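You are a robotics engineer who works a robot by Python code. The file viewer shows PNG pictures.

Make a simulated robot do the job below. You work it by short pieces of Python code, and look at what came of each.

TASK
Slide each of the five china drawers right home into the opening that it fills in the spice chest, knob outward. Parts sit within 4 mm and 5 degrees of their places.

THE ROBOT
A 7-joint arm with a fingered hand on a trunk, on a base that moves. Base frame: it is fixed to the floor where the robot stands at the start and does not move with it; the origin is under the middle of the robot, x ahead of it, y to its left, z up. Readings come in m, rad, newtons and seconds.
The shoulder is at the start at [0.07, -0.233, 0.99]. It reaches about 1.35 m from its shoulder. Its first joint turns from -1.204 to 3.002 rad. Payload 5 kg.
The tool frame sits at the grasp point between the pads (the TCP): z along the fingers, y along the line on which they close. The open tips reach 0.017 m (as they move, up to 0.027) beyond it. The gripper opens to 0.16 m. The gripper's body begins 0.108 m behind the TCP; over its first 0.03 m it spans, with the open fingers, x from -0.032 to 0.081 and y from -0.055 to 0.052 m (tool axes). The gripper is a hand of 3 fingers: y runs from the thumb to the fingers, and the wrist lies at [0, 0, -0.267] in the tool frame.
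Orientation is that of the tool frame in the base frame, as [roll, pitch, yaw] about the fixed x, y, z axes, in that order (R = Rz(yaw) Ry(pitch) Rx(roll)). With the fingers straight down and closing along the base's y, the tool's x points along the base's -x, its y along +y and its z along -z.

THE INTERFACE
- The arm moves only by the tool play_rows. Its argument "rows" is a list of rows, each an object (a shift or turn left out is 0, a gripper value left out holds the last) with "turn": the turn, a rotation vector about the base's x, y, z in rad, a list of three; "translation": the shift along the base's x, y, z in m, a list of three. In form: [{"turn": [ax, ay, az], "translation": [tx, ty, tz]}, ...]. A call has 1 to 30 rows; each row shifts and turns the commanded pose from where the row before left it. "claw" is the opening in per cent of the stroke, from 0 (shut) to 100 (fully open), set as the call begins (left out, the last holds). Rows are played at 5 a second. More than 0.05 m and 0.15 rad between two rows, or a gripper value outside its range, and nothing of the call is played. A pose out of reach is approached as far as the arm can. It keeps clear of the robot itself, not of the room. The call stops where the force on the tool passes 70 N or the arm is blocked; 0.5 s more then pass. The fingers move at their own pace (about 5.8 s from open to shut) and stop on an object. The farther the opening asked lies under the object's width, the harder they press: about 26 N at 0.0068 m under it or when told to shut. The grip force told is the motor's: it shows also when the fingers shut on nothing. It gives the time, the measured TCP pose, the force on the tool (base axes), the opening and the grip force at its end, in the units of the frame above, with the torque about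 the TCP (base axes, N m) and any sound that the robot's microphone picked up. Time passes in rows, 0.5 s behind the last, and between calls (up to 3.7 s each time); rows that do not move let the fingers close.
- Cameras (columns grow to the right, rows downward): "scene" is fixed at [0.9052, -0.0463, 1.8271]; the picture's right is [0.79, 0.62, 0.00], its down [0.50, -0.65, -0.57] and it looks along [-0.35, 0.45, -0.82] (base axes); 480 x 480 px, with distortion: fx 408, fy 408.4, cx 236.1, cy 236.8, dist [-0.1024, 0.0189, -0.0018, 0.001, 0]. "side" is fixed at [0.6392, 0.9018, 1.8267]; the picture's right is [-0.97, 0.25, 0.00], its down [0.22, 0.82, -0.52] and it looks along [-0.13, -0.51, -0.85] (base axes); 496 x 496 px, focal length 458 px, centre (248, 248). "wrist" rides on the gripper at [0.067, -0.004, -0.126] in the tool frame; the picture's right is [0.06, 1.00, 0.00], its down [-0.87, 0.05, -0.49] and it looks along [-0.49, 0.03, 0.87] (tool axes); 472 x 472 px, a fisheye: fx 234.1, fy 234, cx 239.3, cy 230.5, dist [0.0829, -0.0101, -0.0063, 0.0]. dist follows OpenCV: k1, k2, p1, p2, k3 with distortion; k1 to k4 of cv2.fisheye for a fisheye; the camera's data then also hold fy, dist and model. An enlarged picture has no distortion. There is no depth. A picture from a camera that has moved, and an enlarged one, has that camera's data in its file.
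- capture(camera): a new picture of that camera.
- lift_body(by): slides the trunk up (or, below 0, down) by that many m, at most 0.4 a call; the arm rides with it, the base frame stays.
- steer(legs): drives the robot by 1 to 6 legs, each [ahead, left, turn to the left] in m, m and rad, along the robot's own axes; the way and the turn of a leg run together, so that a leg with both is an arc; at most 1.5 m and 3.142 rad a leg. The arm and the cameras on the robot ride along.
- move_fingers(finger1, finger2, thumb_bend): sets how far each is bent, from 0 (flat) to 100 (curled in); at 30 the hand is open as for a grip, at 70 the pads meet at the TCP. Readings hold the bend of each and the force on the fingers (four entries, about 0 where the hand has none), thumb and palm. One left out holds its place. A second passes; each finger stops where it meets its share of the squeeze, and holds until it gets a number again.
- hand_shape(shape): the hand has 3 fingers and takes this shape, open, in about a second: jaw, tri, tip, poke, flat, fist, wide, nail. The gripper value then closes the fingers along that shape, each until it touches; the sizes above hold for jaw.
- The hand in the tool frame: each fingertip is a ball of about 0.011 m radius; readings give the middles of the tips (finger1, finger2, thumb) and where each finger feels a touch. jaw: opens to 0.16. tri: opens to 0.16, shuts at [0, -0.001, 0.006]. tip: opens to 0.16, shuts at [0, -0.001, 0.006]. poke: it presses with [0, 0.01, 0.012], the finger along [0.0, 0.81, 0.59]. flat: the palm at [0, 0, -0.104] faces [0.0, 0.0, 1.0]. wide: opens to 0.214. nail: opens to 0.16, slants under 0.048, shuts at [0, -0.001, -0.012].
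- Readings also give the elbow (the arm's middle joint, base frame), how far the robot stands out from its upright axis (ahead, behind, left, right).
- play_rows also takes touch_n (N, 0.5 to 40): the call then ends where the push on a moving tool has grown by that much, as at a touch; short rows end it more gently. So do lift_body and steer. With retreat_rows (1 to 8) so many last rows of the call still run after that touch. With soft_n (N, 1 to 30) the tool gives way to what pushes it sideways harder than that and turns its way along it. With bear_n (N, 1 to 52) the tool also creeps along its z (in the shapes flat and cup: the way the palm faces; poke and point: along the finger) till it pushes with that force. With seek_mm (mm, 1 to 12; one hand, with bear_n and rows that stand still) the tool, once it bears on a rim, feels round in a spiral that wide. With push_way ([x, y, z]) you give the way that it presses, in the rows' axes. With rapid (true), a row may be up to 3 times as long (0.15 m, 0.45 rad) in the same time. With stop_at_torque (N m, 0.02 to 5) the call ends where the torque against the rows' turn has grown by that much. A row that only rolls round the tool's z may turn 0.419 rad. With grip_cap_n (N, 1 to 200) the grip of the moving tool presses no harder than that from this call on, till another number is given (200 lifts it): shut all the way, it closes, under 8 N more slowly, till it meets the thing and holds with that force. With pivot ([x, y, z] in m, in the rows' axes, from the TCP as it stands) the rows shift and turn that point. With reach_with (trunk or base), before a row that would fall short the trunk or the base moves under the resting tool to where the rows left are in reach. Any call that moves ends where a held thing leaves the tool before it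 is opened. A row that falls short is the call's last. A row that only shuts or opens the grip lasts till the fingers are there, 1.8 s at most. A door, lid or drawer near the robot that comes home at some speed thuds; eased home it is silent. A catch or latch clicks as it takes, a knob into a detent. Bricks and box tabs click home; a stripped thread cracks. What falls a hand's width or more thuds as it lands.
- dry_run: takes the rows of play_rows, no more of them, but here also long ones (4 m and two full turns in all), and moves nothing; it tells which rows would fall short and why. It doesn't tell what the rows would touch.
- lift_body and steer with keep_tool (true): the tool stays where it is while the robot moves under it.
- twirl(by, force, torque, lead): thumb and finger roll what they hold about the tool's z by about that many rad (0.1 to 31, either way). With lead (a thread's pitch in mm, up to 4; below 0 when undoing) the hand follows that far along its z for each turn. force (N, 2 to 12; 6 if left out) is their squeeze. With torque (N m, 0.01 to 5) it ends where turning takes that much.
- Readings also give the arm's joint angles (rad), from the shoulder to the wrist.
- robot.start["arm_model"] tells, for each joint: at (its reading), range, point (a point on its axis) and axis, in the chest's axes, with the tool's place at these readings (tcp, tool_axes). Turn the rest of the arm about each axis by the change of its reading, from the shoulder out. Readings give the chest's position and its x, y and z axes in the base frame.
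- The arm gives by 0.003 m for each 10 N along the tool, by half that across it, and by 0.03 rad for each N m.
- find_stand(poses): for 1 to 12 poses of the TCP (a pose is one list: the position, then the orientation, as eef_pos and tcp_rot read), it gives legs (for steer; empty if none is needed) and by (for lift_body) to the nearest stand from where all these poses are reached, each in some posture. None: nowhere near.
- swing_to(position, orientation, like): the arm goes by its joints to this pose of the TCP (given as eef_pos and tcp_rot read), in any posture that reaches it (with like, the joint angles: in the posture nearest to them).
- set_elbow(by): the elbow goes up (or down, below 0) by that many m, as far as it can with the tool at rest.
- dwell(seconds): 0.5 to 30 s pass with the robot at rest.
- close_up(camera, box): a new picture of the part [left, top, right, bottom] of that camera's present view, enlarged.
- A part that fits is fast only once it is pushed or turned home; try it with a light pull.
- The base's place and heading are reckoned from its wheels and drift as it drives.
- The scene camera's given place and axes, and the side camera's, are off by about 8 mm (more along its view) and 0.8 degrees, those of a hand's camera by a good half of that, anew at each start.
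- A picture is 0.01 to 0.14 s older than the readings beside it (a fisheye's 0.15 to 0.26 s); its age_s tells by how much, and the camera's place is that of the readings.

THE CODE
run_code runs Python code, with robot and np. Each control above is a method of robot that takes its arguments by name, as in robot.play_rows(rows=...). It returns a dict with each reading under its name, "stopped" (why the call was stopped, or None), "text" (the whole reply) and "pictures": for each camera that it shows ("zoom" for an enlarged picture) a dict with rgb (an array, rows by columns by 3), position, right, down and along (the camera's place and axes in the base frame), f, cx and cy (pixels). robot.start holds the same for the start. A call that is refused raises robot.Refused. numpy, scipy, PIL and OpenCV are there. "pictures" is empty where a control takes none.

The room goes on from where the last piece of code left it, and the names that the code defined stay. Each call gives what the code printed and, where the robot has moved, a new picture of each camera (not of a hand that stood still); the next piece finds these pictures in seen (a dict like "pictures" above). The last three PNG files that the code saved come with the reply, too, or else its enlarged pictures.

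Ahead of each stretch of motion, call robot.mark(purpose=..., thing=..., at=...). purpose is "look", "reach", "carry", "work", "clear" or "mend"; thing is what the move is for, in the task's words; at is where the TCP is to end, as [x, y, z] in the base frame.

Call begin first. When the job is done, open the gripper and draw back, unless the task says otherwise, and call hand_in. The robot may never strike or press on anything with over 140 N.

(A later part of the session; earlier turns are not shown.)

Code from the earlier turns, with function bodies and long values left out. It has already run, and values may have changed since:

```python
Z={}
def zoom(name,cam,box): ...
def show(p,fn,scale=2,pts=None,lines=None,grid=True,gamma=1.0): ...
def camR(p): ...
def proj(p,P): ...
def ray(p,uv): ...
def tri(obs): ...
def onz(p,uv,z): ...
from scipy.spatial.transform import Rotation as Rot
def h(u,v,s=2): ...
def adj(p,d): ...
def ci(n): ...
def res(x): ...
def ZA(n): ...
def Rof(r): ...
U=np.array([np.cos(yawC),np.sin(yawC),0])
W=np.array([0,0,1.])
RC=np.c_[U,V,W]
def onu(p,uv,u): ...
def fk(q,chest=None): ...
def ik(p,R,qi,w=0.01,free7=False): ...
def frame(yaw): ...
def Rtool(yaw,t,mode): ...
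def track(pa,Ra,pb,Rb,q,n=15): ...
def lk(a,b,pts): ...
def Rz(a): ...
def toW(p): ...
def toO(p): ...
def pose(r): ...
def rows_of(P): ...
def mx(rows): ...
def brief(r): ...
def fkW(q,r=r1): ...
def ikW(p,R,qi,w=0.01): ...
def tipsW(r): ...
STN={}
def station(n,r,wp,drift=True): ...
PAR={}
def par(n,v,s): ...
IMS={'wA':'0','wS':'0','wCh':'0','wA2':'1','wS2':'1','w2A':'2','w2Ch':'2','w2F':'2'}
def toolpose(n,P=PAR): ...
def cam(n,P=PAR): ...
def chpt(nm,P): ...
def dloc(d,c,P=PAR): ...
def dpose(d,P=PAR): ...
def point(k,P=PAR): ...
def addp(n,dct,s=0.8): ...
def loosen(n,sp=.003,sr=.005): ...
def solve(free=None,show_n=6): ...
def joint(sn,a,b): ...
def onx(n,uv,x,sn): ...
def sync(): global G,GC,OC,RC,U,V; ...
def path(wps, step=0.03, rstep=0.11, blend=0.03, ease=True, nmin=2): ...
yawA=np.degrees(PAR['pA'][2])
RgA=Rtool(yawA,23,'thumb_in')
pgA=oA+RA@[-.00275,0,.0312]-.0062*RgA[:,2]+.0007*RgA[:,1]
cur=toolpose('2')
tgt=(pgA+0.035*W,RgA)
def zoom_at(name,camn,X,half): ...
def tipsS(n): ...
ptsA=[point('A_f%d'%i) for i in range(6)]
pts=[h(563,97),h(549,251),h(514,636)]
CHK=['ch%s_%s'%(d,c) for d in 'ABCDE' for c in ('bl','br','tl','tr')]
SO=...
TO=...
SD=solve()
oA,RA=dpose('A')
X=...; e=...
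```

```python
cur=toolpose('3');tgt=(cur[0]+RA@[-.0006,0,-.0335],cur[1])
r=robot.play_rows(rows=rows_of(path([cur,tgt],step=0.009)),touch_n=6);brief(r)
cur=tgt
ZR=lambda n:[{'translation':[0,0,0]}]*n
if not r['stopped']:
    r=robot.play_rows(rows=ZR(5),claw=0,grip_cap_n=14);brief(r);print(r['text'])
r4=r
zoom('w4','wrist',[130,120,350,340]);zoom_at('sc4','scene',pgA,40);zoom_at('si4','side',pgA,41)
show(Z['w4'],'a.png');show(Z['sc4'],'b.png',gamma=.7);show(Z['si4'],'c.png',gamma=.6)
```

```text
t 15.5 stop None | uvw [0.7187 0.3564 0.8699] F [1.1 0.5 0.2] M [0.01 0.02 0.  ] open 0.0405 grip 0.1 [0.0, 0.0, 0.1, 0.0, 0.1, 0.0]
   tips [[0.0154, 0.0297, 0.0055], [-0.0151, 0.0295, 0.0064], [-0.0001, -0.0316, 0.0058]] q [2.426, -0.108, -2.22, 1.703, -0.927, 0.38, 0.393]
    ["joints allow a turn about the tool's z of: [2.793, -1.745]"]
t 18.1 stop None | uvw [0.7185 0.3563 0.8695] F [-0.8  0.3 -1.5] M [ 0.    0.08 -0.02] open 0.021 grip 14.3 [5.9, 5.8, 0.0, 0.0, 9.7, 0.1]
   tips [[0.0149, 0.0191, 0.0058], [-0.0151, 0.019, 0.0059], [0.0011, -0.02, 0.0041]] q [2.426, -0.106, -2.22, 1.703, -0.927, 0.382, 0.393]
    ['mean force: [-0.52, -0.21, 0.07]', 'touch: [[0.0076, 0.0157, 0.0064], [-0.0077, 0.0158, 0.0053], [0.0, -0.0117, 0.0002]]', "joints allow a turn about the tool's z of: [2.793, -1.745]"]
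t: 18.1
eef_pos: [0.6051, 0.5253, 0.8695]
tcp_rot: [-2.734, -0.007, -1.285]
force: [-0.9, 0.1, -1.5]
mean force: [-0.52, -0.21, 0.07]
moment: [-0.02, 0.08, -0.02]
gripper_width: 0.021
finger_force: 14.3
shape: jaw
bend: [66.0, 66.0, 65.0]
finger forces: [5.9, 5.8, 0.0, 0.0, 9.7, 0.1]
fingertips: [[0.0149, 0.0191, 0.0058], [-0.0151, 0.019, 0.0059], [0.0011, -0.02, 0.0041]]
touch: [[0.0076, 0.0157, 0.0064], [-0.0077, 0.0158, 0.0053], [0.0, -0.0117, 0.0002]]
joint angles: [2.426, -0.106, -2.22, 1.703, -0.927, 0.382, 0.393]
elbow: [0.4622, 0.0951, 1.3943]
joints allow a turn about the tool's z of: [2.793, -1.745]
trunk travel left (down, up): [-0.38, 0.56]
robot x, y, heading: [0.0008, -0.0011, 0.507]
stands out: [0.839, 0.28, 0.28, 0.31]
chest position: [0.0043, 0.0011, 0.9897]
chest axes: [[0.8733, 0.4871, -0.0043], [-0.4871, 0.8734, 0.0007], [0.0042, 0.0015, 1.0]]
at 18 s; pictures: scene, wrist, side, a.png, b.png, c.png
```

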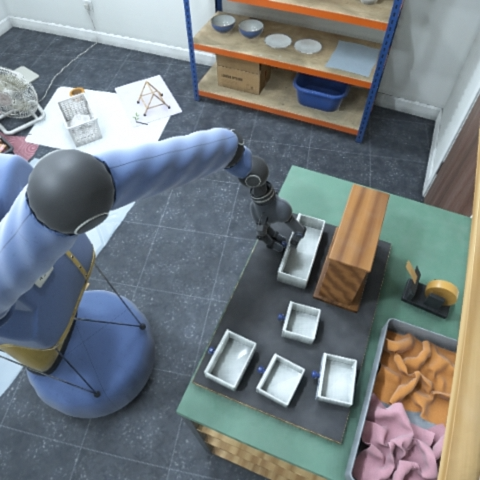

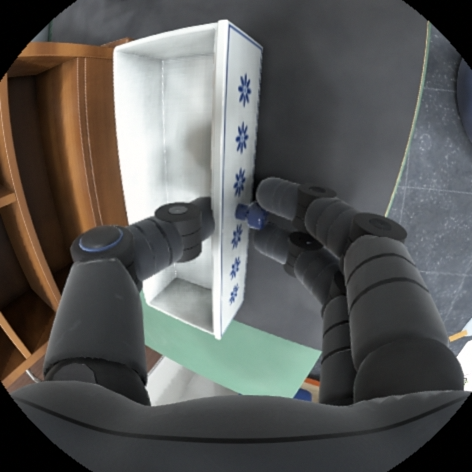

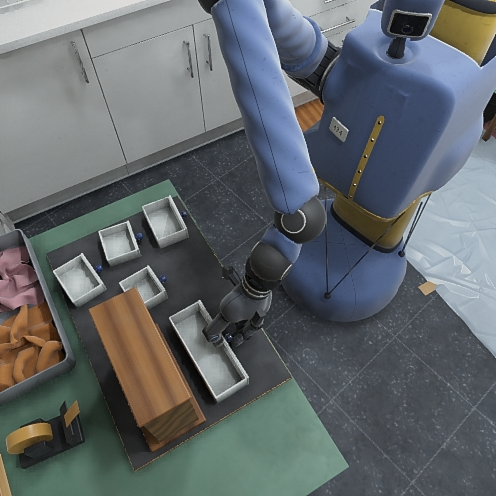

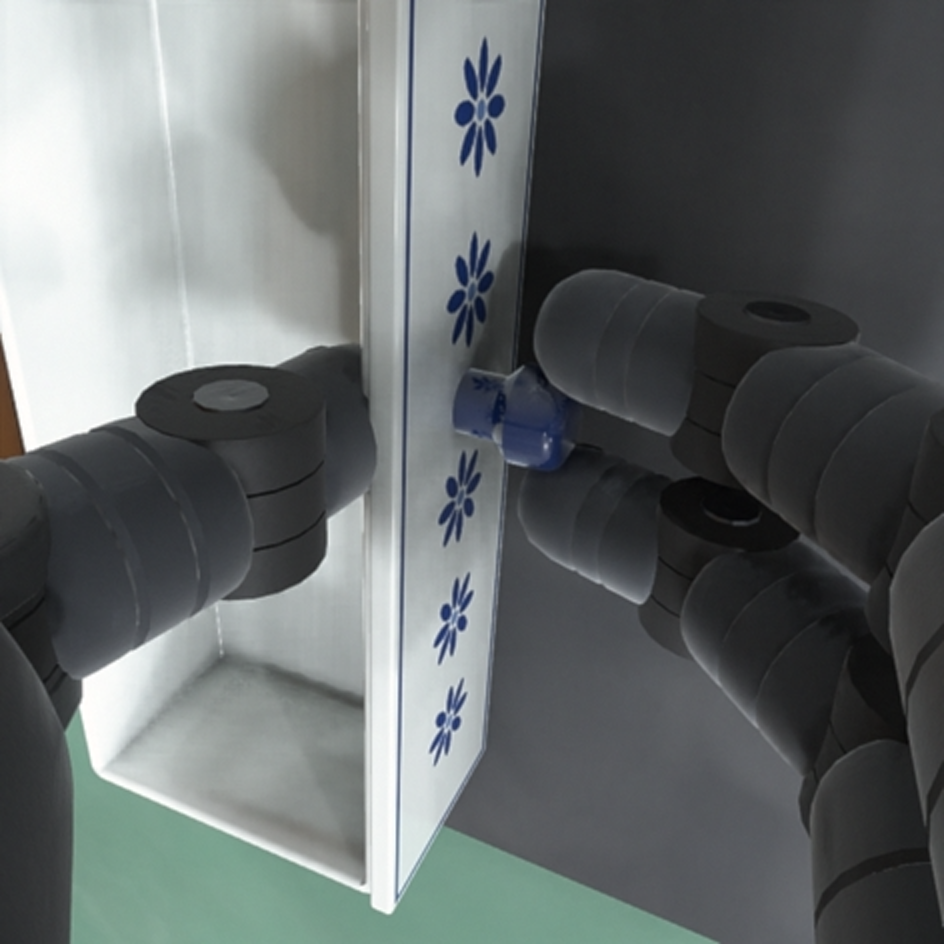

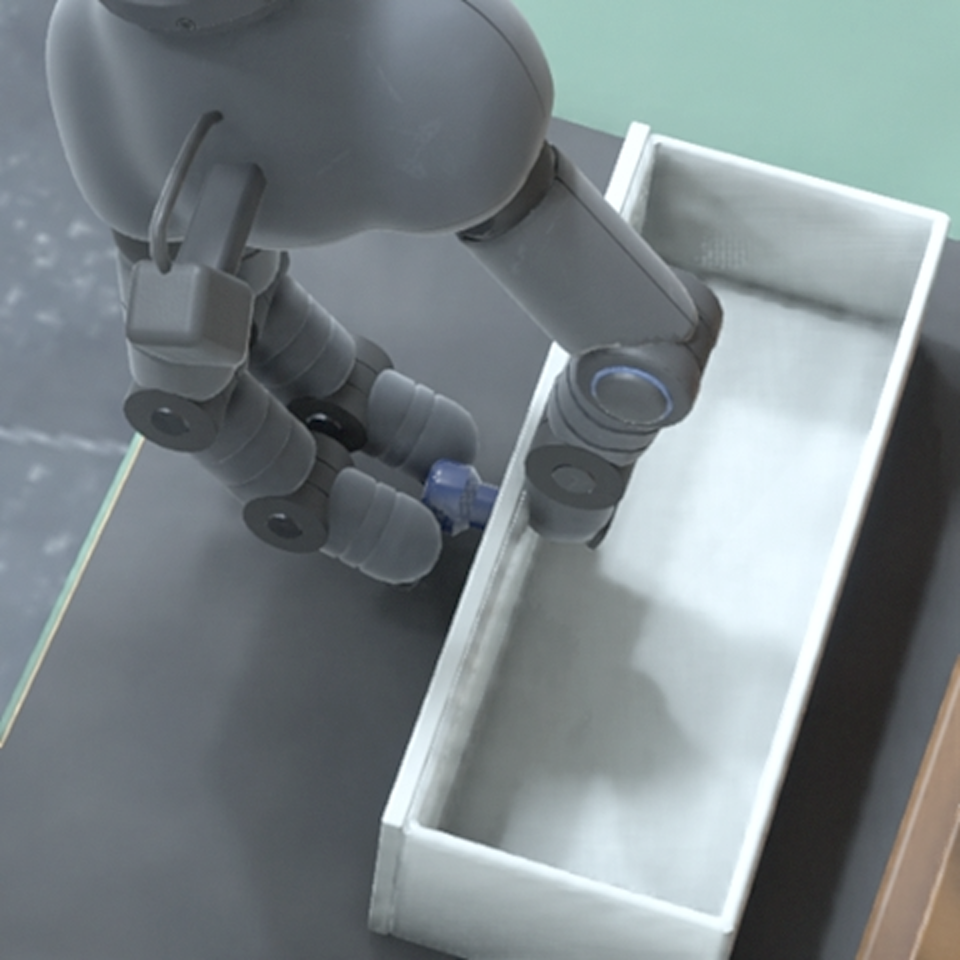

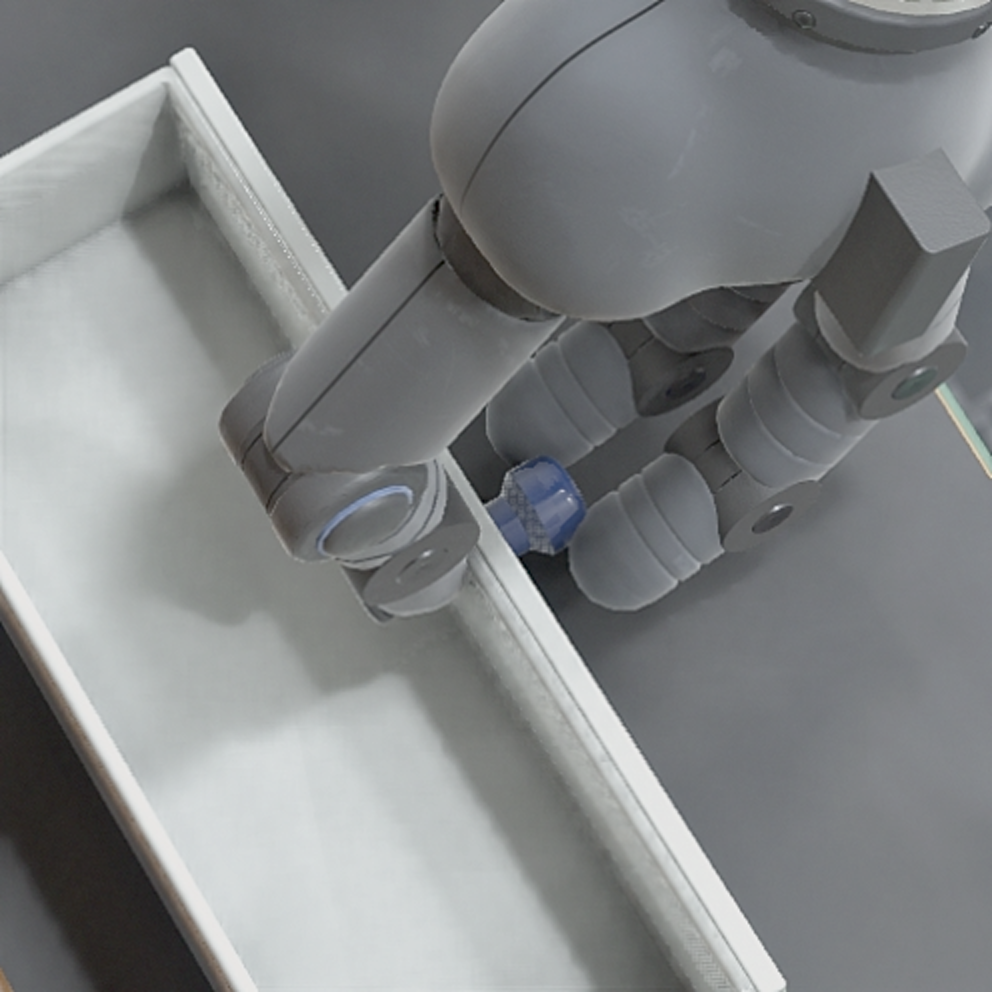

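```python
robot.mark(purpose='carry',thing='the wide china drawer',at=list(toO(pgA+0.075*U+0.051*W)))
tgt=(cur[0]+0.015*W,cur[1])
r=robot.play_rows(rows=rows_of(path([cur,tgt],step=0.006))+ZR(2));brief(r);cur=tgt
zoom('w5','wrist',[130,120,350,340]);zoom_at('sc5','scene',pgA+0.04*U,48);zoom_at('si5','side',pgA+0.04*U,60)
pts=[h(481,111),h(471,294),h(461,502),h(454,621),h(448,723)];print(lk(Z['w4'],Z['w5'],pts)-pts)
show(Z['w5'],'a.png');show(Z['sc5'],'b.png');show(Z['si5'],'c.png')
```

```text
t 20.0 stop None | uvw [0.7176 0.3542 0.888 ] F [-0.7 -0.   1.9] M [-0.01 -0.04  0.02] open 0.0128 grip 4.9 [0.0, 0.0, 0.0, 0.0, 1.4, 0.1]
   tips [[0.0153, 0.013, 0.0046], [-0.0154, 0.0119, 0.0058], [0.0002, -0.0135, 0.0033]] q [2.443, -0.101, -2.211, 1.695, -0.939, 0.401, 0.38]
    ['mean force: [0.76, 0.44, 1.41]', 'touch: [-, -, [-0.0006, -0.0035, 0.0064]]', "joints allow a turn about the tool's z of: [2.793, -1.745]"]
[[ 34.726   -1.5766]
 [ 24.1319 -11.872 ]
 [ 15.763   12.1277]
 [ 17.1478 -43.8976]
 [ 27.6476 -22.1432]]
at 20 s; pictures: scene, wrist, side, a.png, b.png, c.png
```

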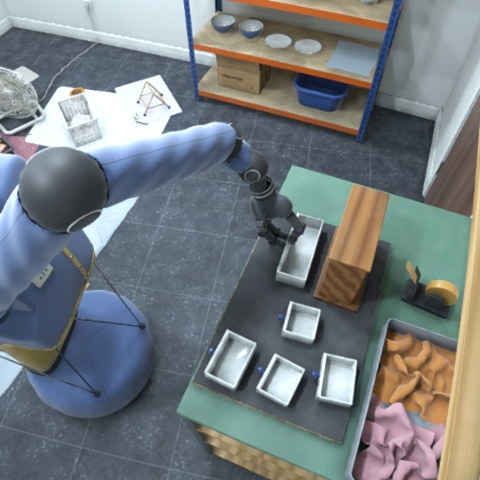

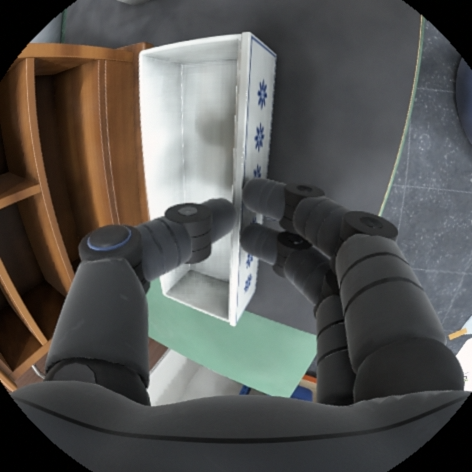

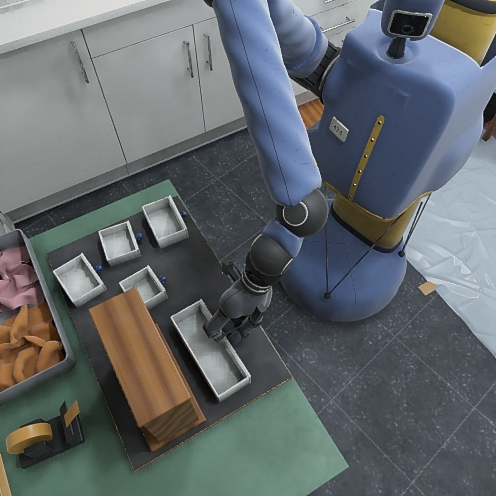

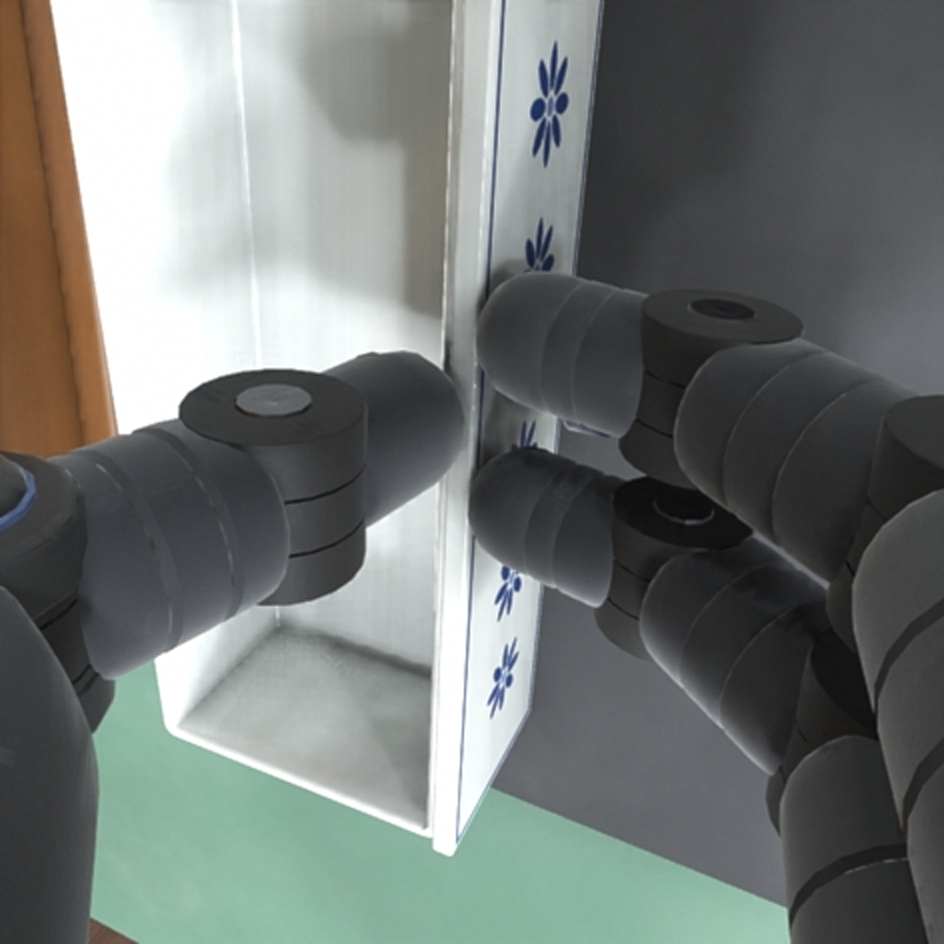

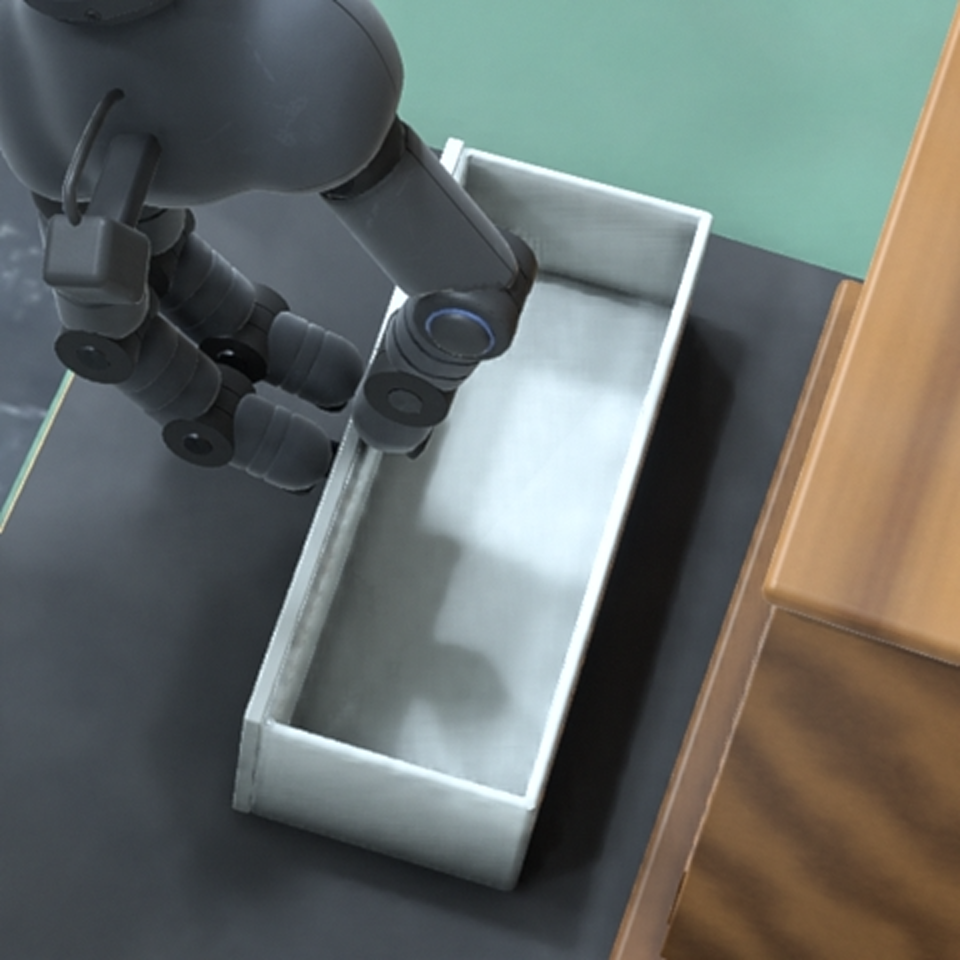

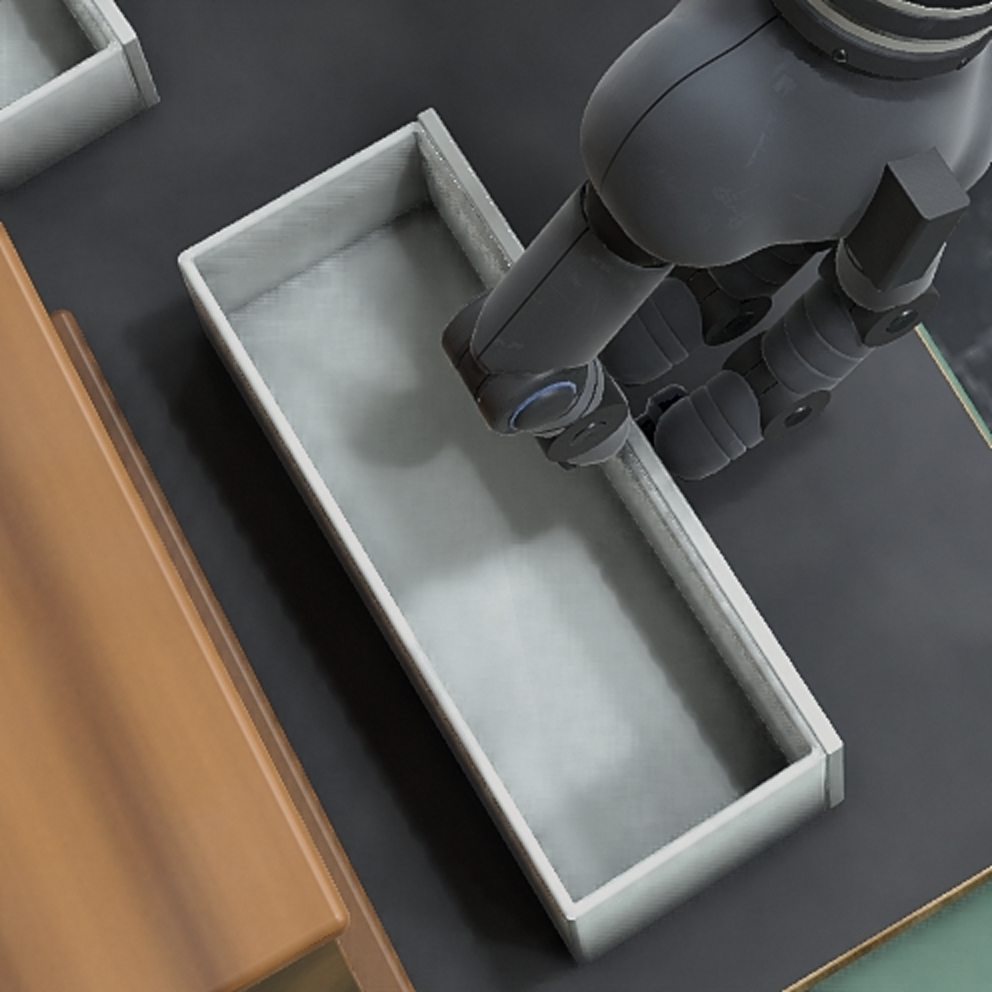

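```python
robot.mark(purpose='mend',thing='the wide china drawer',at=list(toO(pgA-0.008*W)))
tgt=(cur[0]+0.002*W,Rtool(yawA,26,'thumb_in')@RgA.T@cur[1])
r=robot.play_rows(rows=rows_of(path([cur,tgt],nmin=3)),claw=19.5);brief(r);cur=tgt;r6=r
zoom('w6','wrist',[130,120,350,340]);zoom('w6c','wrist',[125,20,305,200]);zoom_at('sc6','scene',pgA+0.04*U,48);zoom_at('si6','side',pgA+0.04*U,60)
show(Z['w6'],'a.png');show(Z['sc6'],'b.png',gamma=.7);show(Z['si6'],'c.png',gamma=.6)
```

```text
t 21.6 stop None | uvw [0.7169 0.355  0.8873] F [-0.5 -0.1 -0.3] M [ 0.04 -0.03  0.08] open 0.0317 grip 0.0 [0.0, 0.1, 0.0, 0.1, 0.0, 0.0]
   tips [[0.0153, 0.0259, 0.0061], [-0.0146, 0.0257, 0.0065], [0.0005, -0.0272, 0.0034]] q [2.452, -0.113, -2.211, 1.717, -0.946, 0.354, 0.401]
    ["joints allow a turn about the tool's z of: [2.793, -1.745]"]
at 22 s; pictures: scene, wrist, side, a.png, b.png, c.png
```

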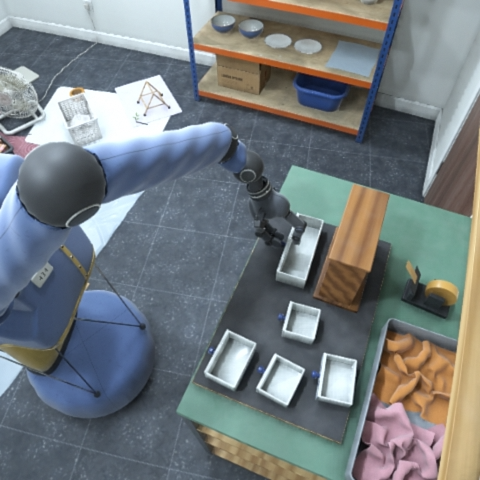

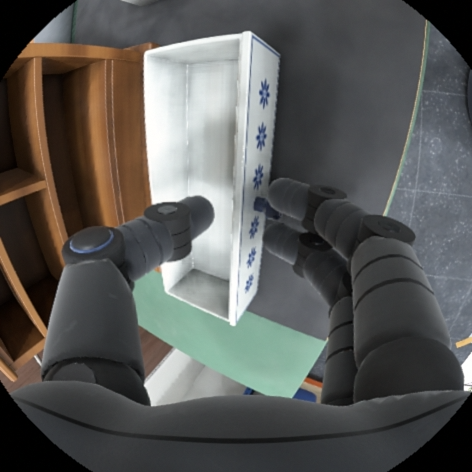

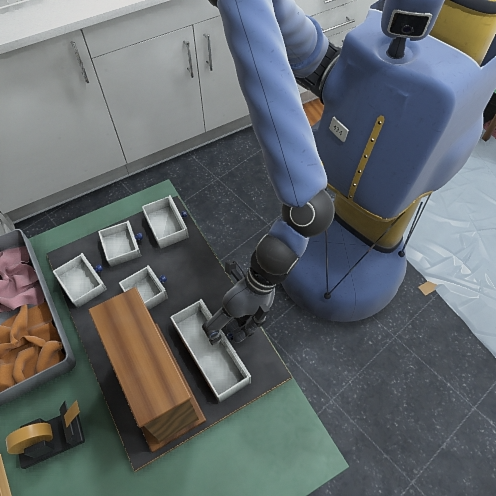

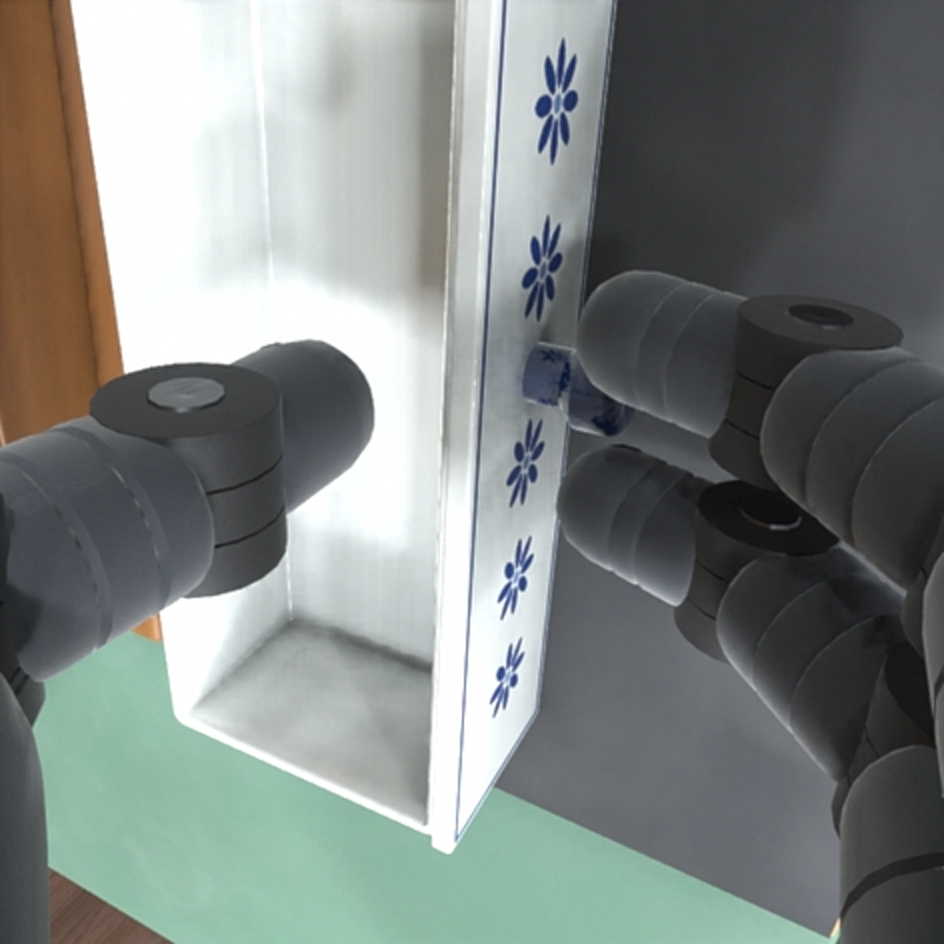

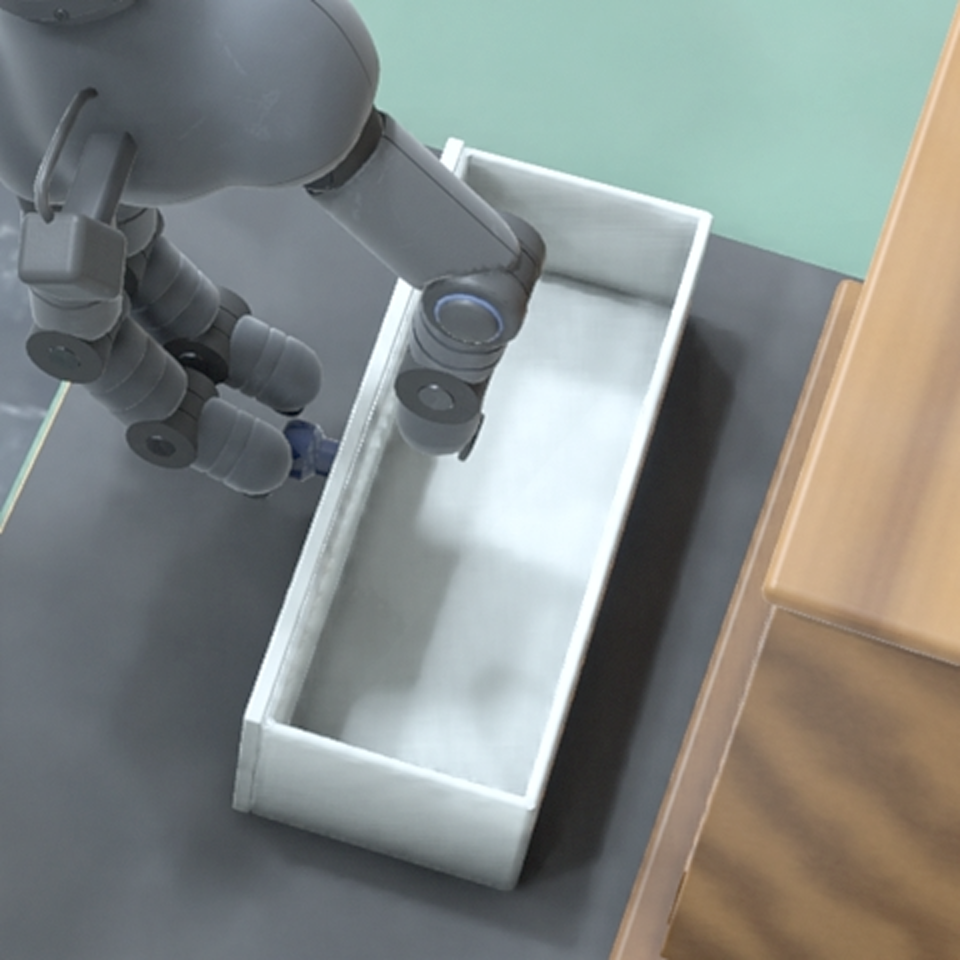

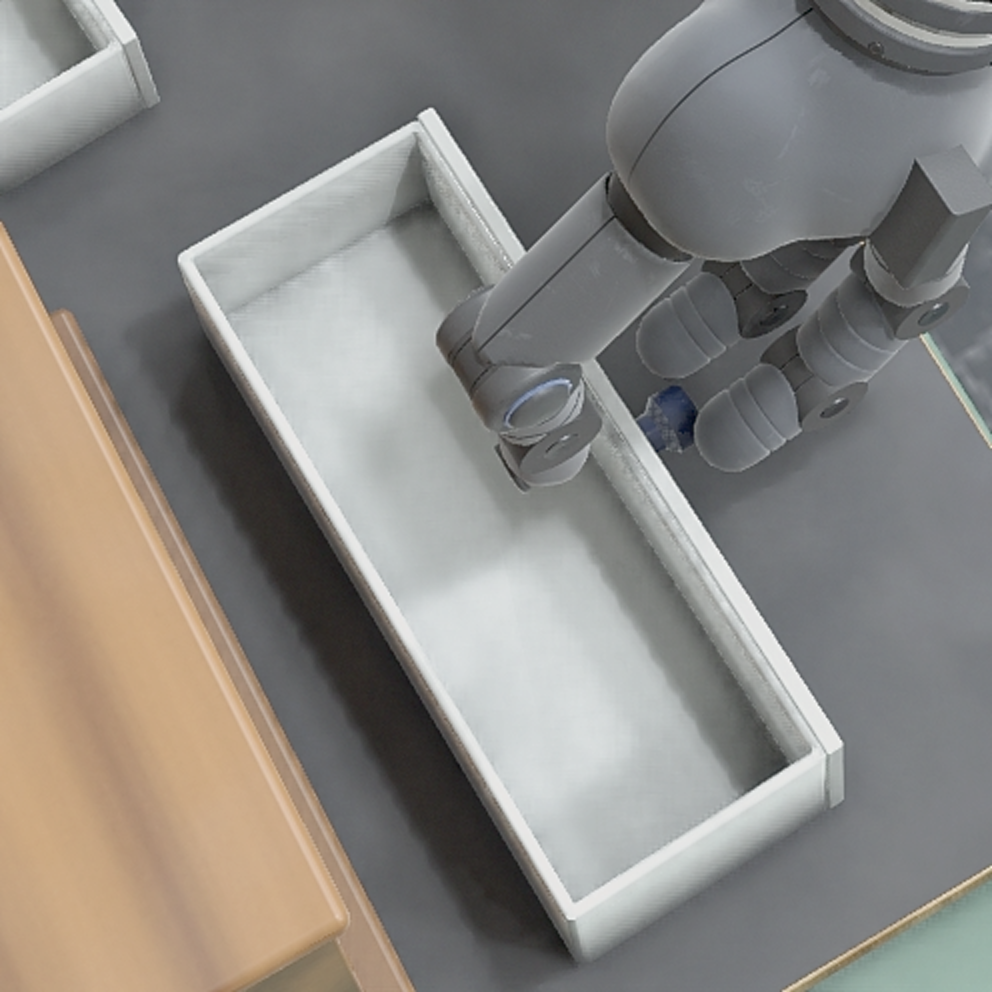

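```python
def dpose(d,P=PAR):
    if '@' in d:
        x=P['q'+d];return x[:3].copy(),Rot.from_euler('xyz',x[3:]).as_matrix()
    x,y,a=P['p'+d];return np.array([x,y,P['zm'][0]]),Rz(a)
def point(k,P=PAR):
    if k.startswith('ch'): return chpt(k[2:],P)
    if k in P: return P[k]
    d,c=k.split('_');o,R=dpose(d,P);return o+R@dloc(d[0],c,P)
def inst(d,o,R): par('q'+d,np.r_[o,Rot.from_matrix(R).as_euler('xyz')],[.05]*3+[.5]*3)
def newst(n,r,ims):
    station(n,r,Z[ims[0]]);loosen(n,.004,.009)
    for i in ims: IMS[i]=n
newst('6',r6,['w6','w6c']);inst('A@6',oA,RA)
addp('w6',{'A@6_f%d'%(i+1):uv for i,uv in enumerate([(557,104),(542,270),(525,463),(517,578),(507,678)])},0.5)
def addd(n,d,s=0.9,**k): addp(n,{d+'_'+a:b for a,b in k.items()},s)
addd('w6','A@6',FL=(451,855),FLb=(540,710),BL=(175,722))
addd('sc6','A@6',FL=(448,137),FR=(245,717),BL=(713,215),BR=(535,809),FRb=(233,806))
addd('si6','A@6',FR=(432,107),FL=(843,744),BR=(177,258),BL=(570,921),FLb=(843,799))
TO+=[('6',0,'sc6',h(258,459)),('6',1,'sc6',h(287,377)),('6',2,'sc6',h(438,414)),('6',0,'si6',h(673,341)),('6',1,'si6',h(732,434)),('6',2,'si6',h(547,444))]
solve(['S6','qA@6']);print(PAR['S6'],PAR['qA@6'],PAR['pA'],PAR['zm'])
o6,R6=dpose('A@6');print((tipsS('6')-o6)@R6)
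print(np.degrees(Rot.from_matrix(R6.T@toolpose('6')[1]@(RA.T@Rtool(yawA,26,'thumb_in')).T).as_rotvec()))
for nm,a,x in [('fDIP',(158,444),.027),('fPIP',(63,356),.028),('tDIP',(435,396),.014),('tPIP',(469,319),.016),('ftip',(258,459),.015),('ttip',(438,414),0)]: print(nm,onx('sc6',a,x,'6'))
```

```text
rms 0.71 [(('3', 1, 'si3'), -3.2), (('2', 2, 'scH3'), -3.1), (('3', 2, 'si3'), -3.1), (('chE_br', 'w2A'), -3.0), (('2', 0, 'scH3'), -2.9), (('2', 1, 'scH3'), -2.8)]
[ 0.0033  0.0008 -0.0022 -0.0016  0.006  -0.0026] [ 0.6035  0.5339  0.83   -0.0022  0.0021  0.3175] [0.6074 0.535  0.311 ] [0.8302]
[[-0.0227 -0.015   0.0381]
 [-0.0217  0.015   0.0376]
 [ 0.0241 -0.0008  0.0638]]
[-0.384  -0.0814 -1.1477]
fDIP [ 0.027   0.045  -0.0139]
fPIP [ 0.028   0.058  -0.0534]
tDIP [ 0.014  -0.0389 -0.0207]
tPIP [ 0.016  -0.0616 -0.055 ]
ftip [0.015  0.0259 0.0071]
ttip [ 0.     -0.0265  0.0042]
at 22 s; pictures: none, as the robot has not moved
```

```python
R6=Rz(PAR['qA@6'][5]);cur=toolpose('6')
Rn=Rz(np.radians(1.1))@cur[1]
w1=(cur[0]+R6@[-.004,.0002,-.006],Rn);tgt=(cur[0]+R6@[-.004,.0002,-.0213],Rn)
r=robot.play_rows(rows=rows_of(path([cur,w1,tgt],step=0.006,blend=.004)),touch_n=6);brief(r);cur=tgt
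if not r['stopped']:
    P=[(cur[0]+R6@[a*1e-3,0,b*1e-3],Rn) for a,b in [(0,0),(2.5,-1),(5,-2.2),(7,-3.4),(7,-4.6),(7,-4.6),(7,-4.6),(7,-4.6),(7,-4.6),(7,-4.6),(7,-4.6)]]
    r=robot.play_rows(rows=rows_of(P),claw=0,grip_cap_n=14);brief(r);cur=P[-1]
zoom('w7','wrist',[130,120,350,340]);zoom_at('sc7','scene',pgA+0.04*U,48);zoom_at('si7','side',pgA+0.04*U,60)
show(Z['w7'],'a.png');show(Z['sc7'],'b.png',gamma=.7);show(Z['si7'],'c.png',gamma=.6)
```

```text
t 23.2 stop None | uvw [0.714  0.3556 0.865 ] F [-0.9  0.1 -0.4] M [-0.01  0.01  0.  ] open 0.0321 grip 0.1 [0.0, 0.0, 0.0, 0.1, 0.0, 0.0]
   tips [[0.0153, 0.0259, 0.0061], [-0.0146, 0.0257, 0.0065], [0.0005, -0.0272, 0.0034]] q [2.436, -0.117, -2.22, 1.737, -0.927, 0.325, 0.414]
    ["joints allow a turn about the tool's z of: [2.618, -1.571]"]
t 25.9 stop None | uvw [0.7207 0.3564 0.8605] F [ 0.4 -0.  -0.5] M [-0.03  0.1  -0.01] open 0.0042 grip 14.6 [8.8, 7.7, 0.1, 0.1, 13.8, 0.0]
   tips [[0.0148, 0.0111, 0.0062], [-0.0153, 0.0117, 0.0057], [-0.0004, -0.0153, 0.0041]] q [2.426, -0.117, -2.227, 1.726, -0.925, 0.321, 0.403]
    ['mean force: [-0.05, -0.12, -0.25]', 'touch: [[0.0108, 0.0092, 0.0035], [-0.0113, 0.012, 0.0023], [-0.0001, -0.0082, -0.0011]]', "joints allow a turn about the tool's z of: [2.793, -1.571]"]
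at 26 s; pictures: scene, wrist, side, a.png, b.png, c.png
```

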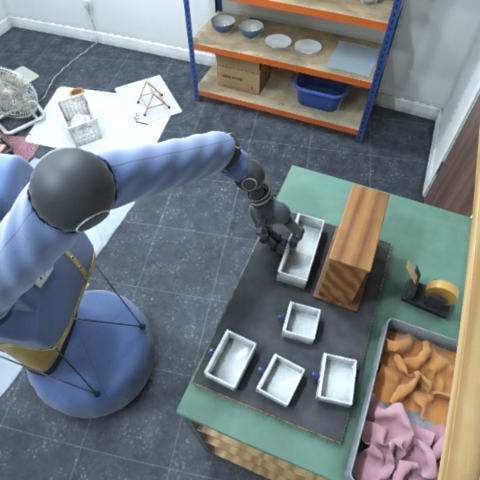

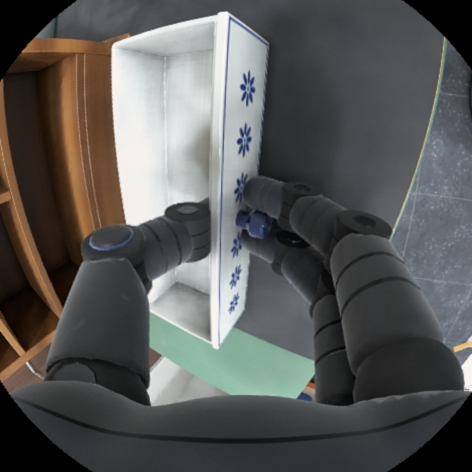

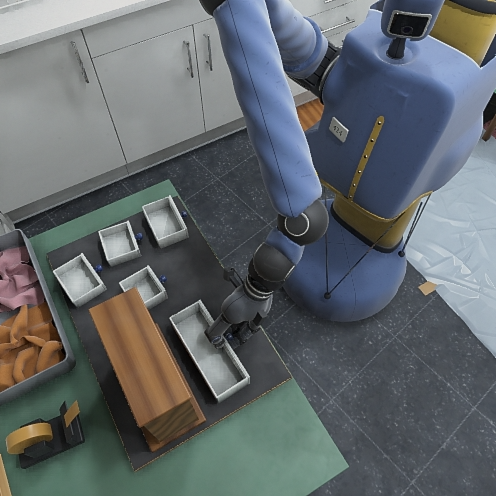

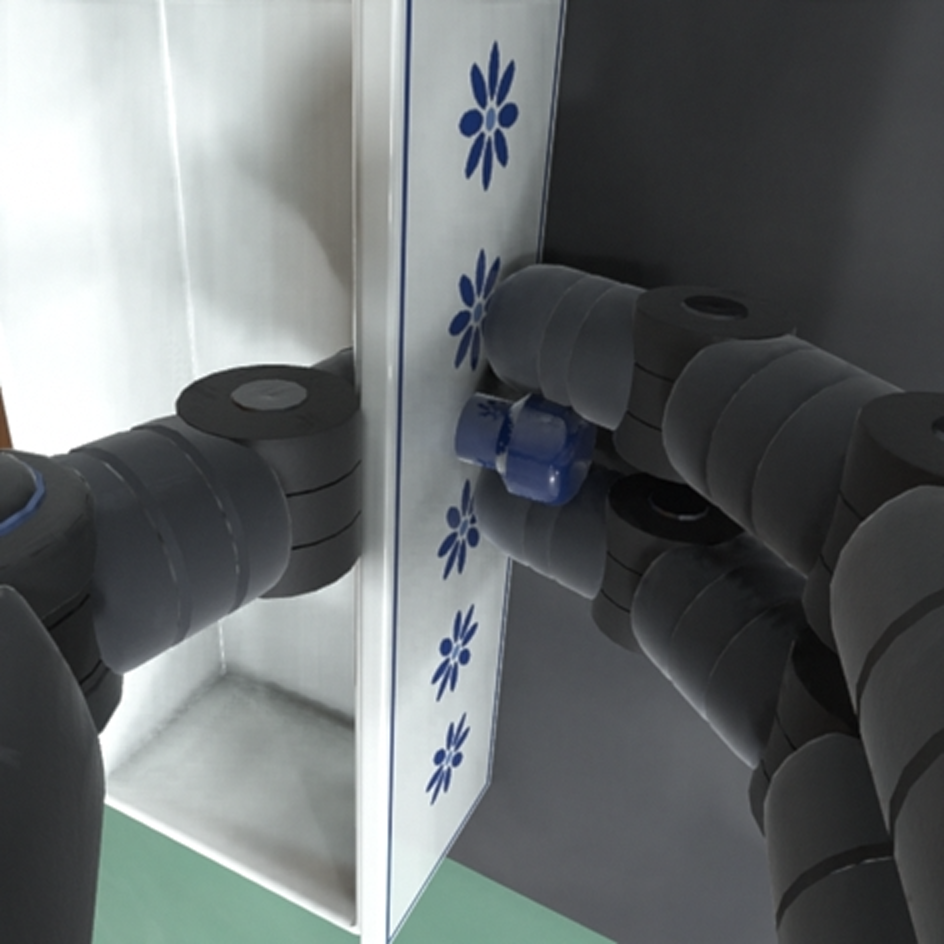

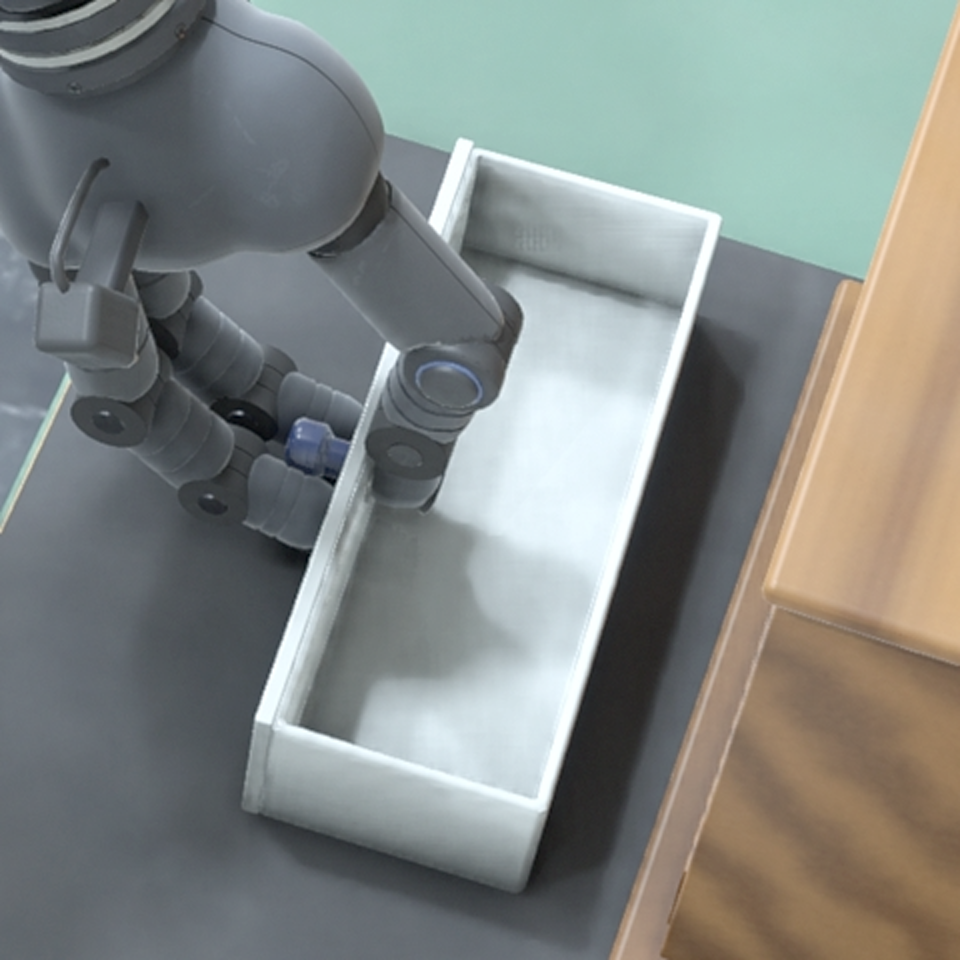

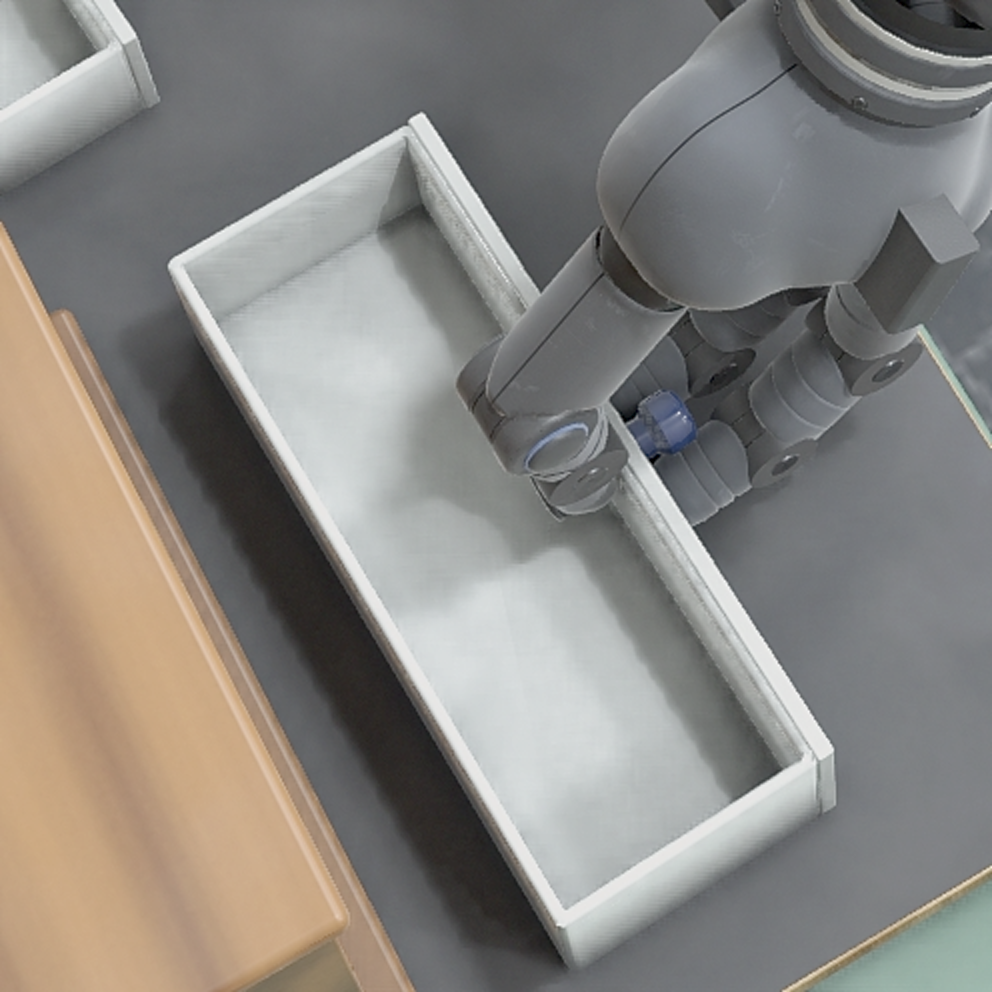

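```python
robot.mark(purpose='carry',thing='the wide china drawer',at=list(toO(cur[0]+0.075*U+0.051*W)))
tgt=(cur[0]+0.015*W,cur[1])
r=robot.play_rows(rows=rows_of(path([cur,tgt],step=0.006)));brief(r);cur=tgt
zoom('w8','wrist',[130,120,350,340])
pts=[h(490,118),h(477,312),h(459,533),h(454,655),h(448,762)];d_=lk(Z['w7'],Z['w8'],pts)-pts;print(d_)
if np.abs(d_).max()<6:
    tgt=(cur[0]+0.036*W+0.02*U,Rz(PAR['ch'][2]-0.3165)@cur[1])
    r=robot.play_rows(rows=rows_of(path([cur,tgt],step=0.01))+ZR(3));brief(r);cur=tgt
    zoom('w8','wrist',[130,120,350,340]);print(lk(Z['w7'],Z['w8'],pts)-pts)
r8=r
zoom_at('sc8','scene',cur[0]+0.045*U,52);zoom_at('si8','side',cur[0]+0.045*U,64);zoom('w8c','wrist',[70,5,280,215])
show(Z['w8c'],'a.png');show(Z['sc8'],'b.png');show(Z['si8'],'c.png')
```

```text
t 28.0 stop None | uvw [0.7218 0.3562 0.8761] F [-0.1  0.3 -4. ] M [-0.01  0.13 -0.02] open 0.0042 grip 13.9 [9.0, 7.9, 0.0, 0.1, 13.9, 0.0]
   tips [[0.0148, 0.0111, 0.0062], [-0.0153, 0.0117, 0.0057], [0.0, -0.0142, 0.0046]] q [2.44, -0.108, -2.217, 1.724, -0.934, 0.328, 0.396]
    ['touch: [[0.0111, 0.0103, 0.004], [-0.0106, 0.0097, 0.0045], [-0.0002, -0.0082, -0.0023]]', "joints allow a turn about the tool's z of: [2.793, -1.571]"]
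[[-0.089  -0.0337]
 [-0.1806 -0.1713]
 [ 0.0506 -0.2062]
 [ 0.1972 -0.1295]
 [ 0.2633 -0.0949]]
t 29.8 stop None | uvw [0.742  0.3555 0.9117] F [ 0.2 -0.4 -4.3] M [-0.    0.18 -0.03] open 0.0042 grip 14.3 [9.1, 8.1, 0.1, 0.1, 13.9, 0.0]
   tips [[0.0148, 0.0111, 0.0062], [-0.0153, 0.0117, 0.0057], [0.0, -0.0142, 0.0046]] q [2.466, -0.113, -2.231, 1.653, -0.956, 0.407, 0.372]
    ['mean force: [0.06, -0.4, -4.4]', 'touch: [[0.0114, 0.0095, 0.0037], [-0.0113, 0.0104, 0.0034], [-0.0004, -0.0082, -0.0016]]', "joints allow a turn about the tool's z of: [2.793, -1.571]"]
[[-0.0008 -0.0449]
 [-0.0446 -0.1262]
 [ 0.0401 -0.1471]
 [ 0.2266 -0.2035]
 [ 0.3189 -0.2175]]
at 30 s; pictures: scene, wrist, side, a.png, b.png, c.png
```

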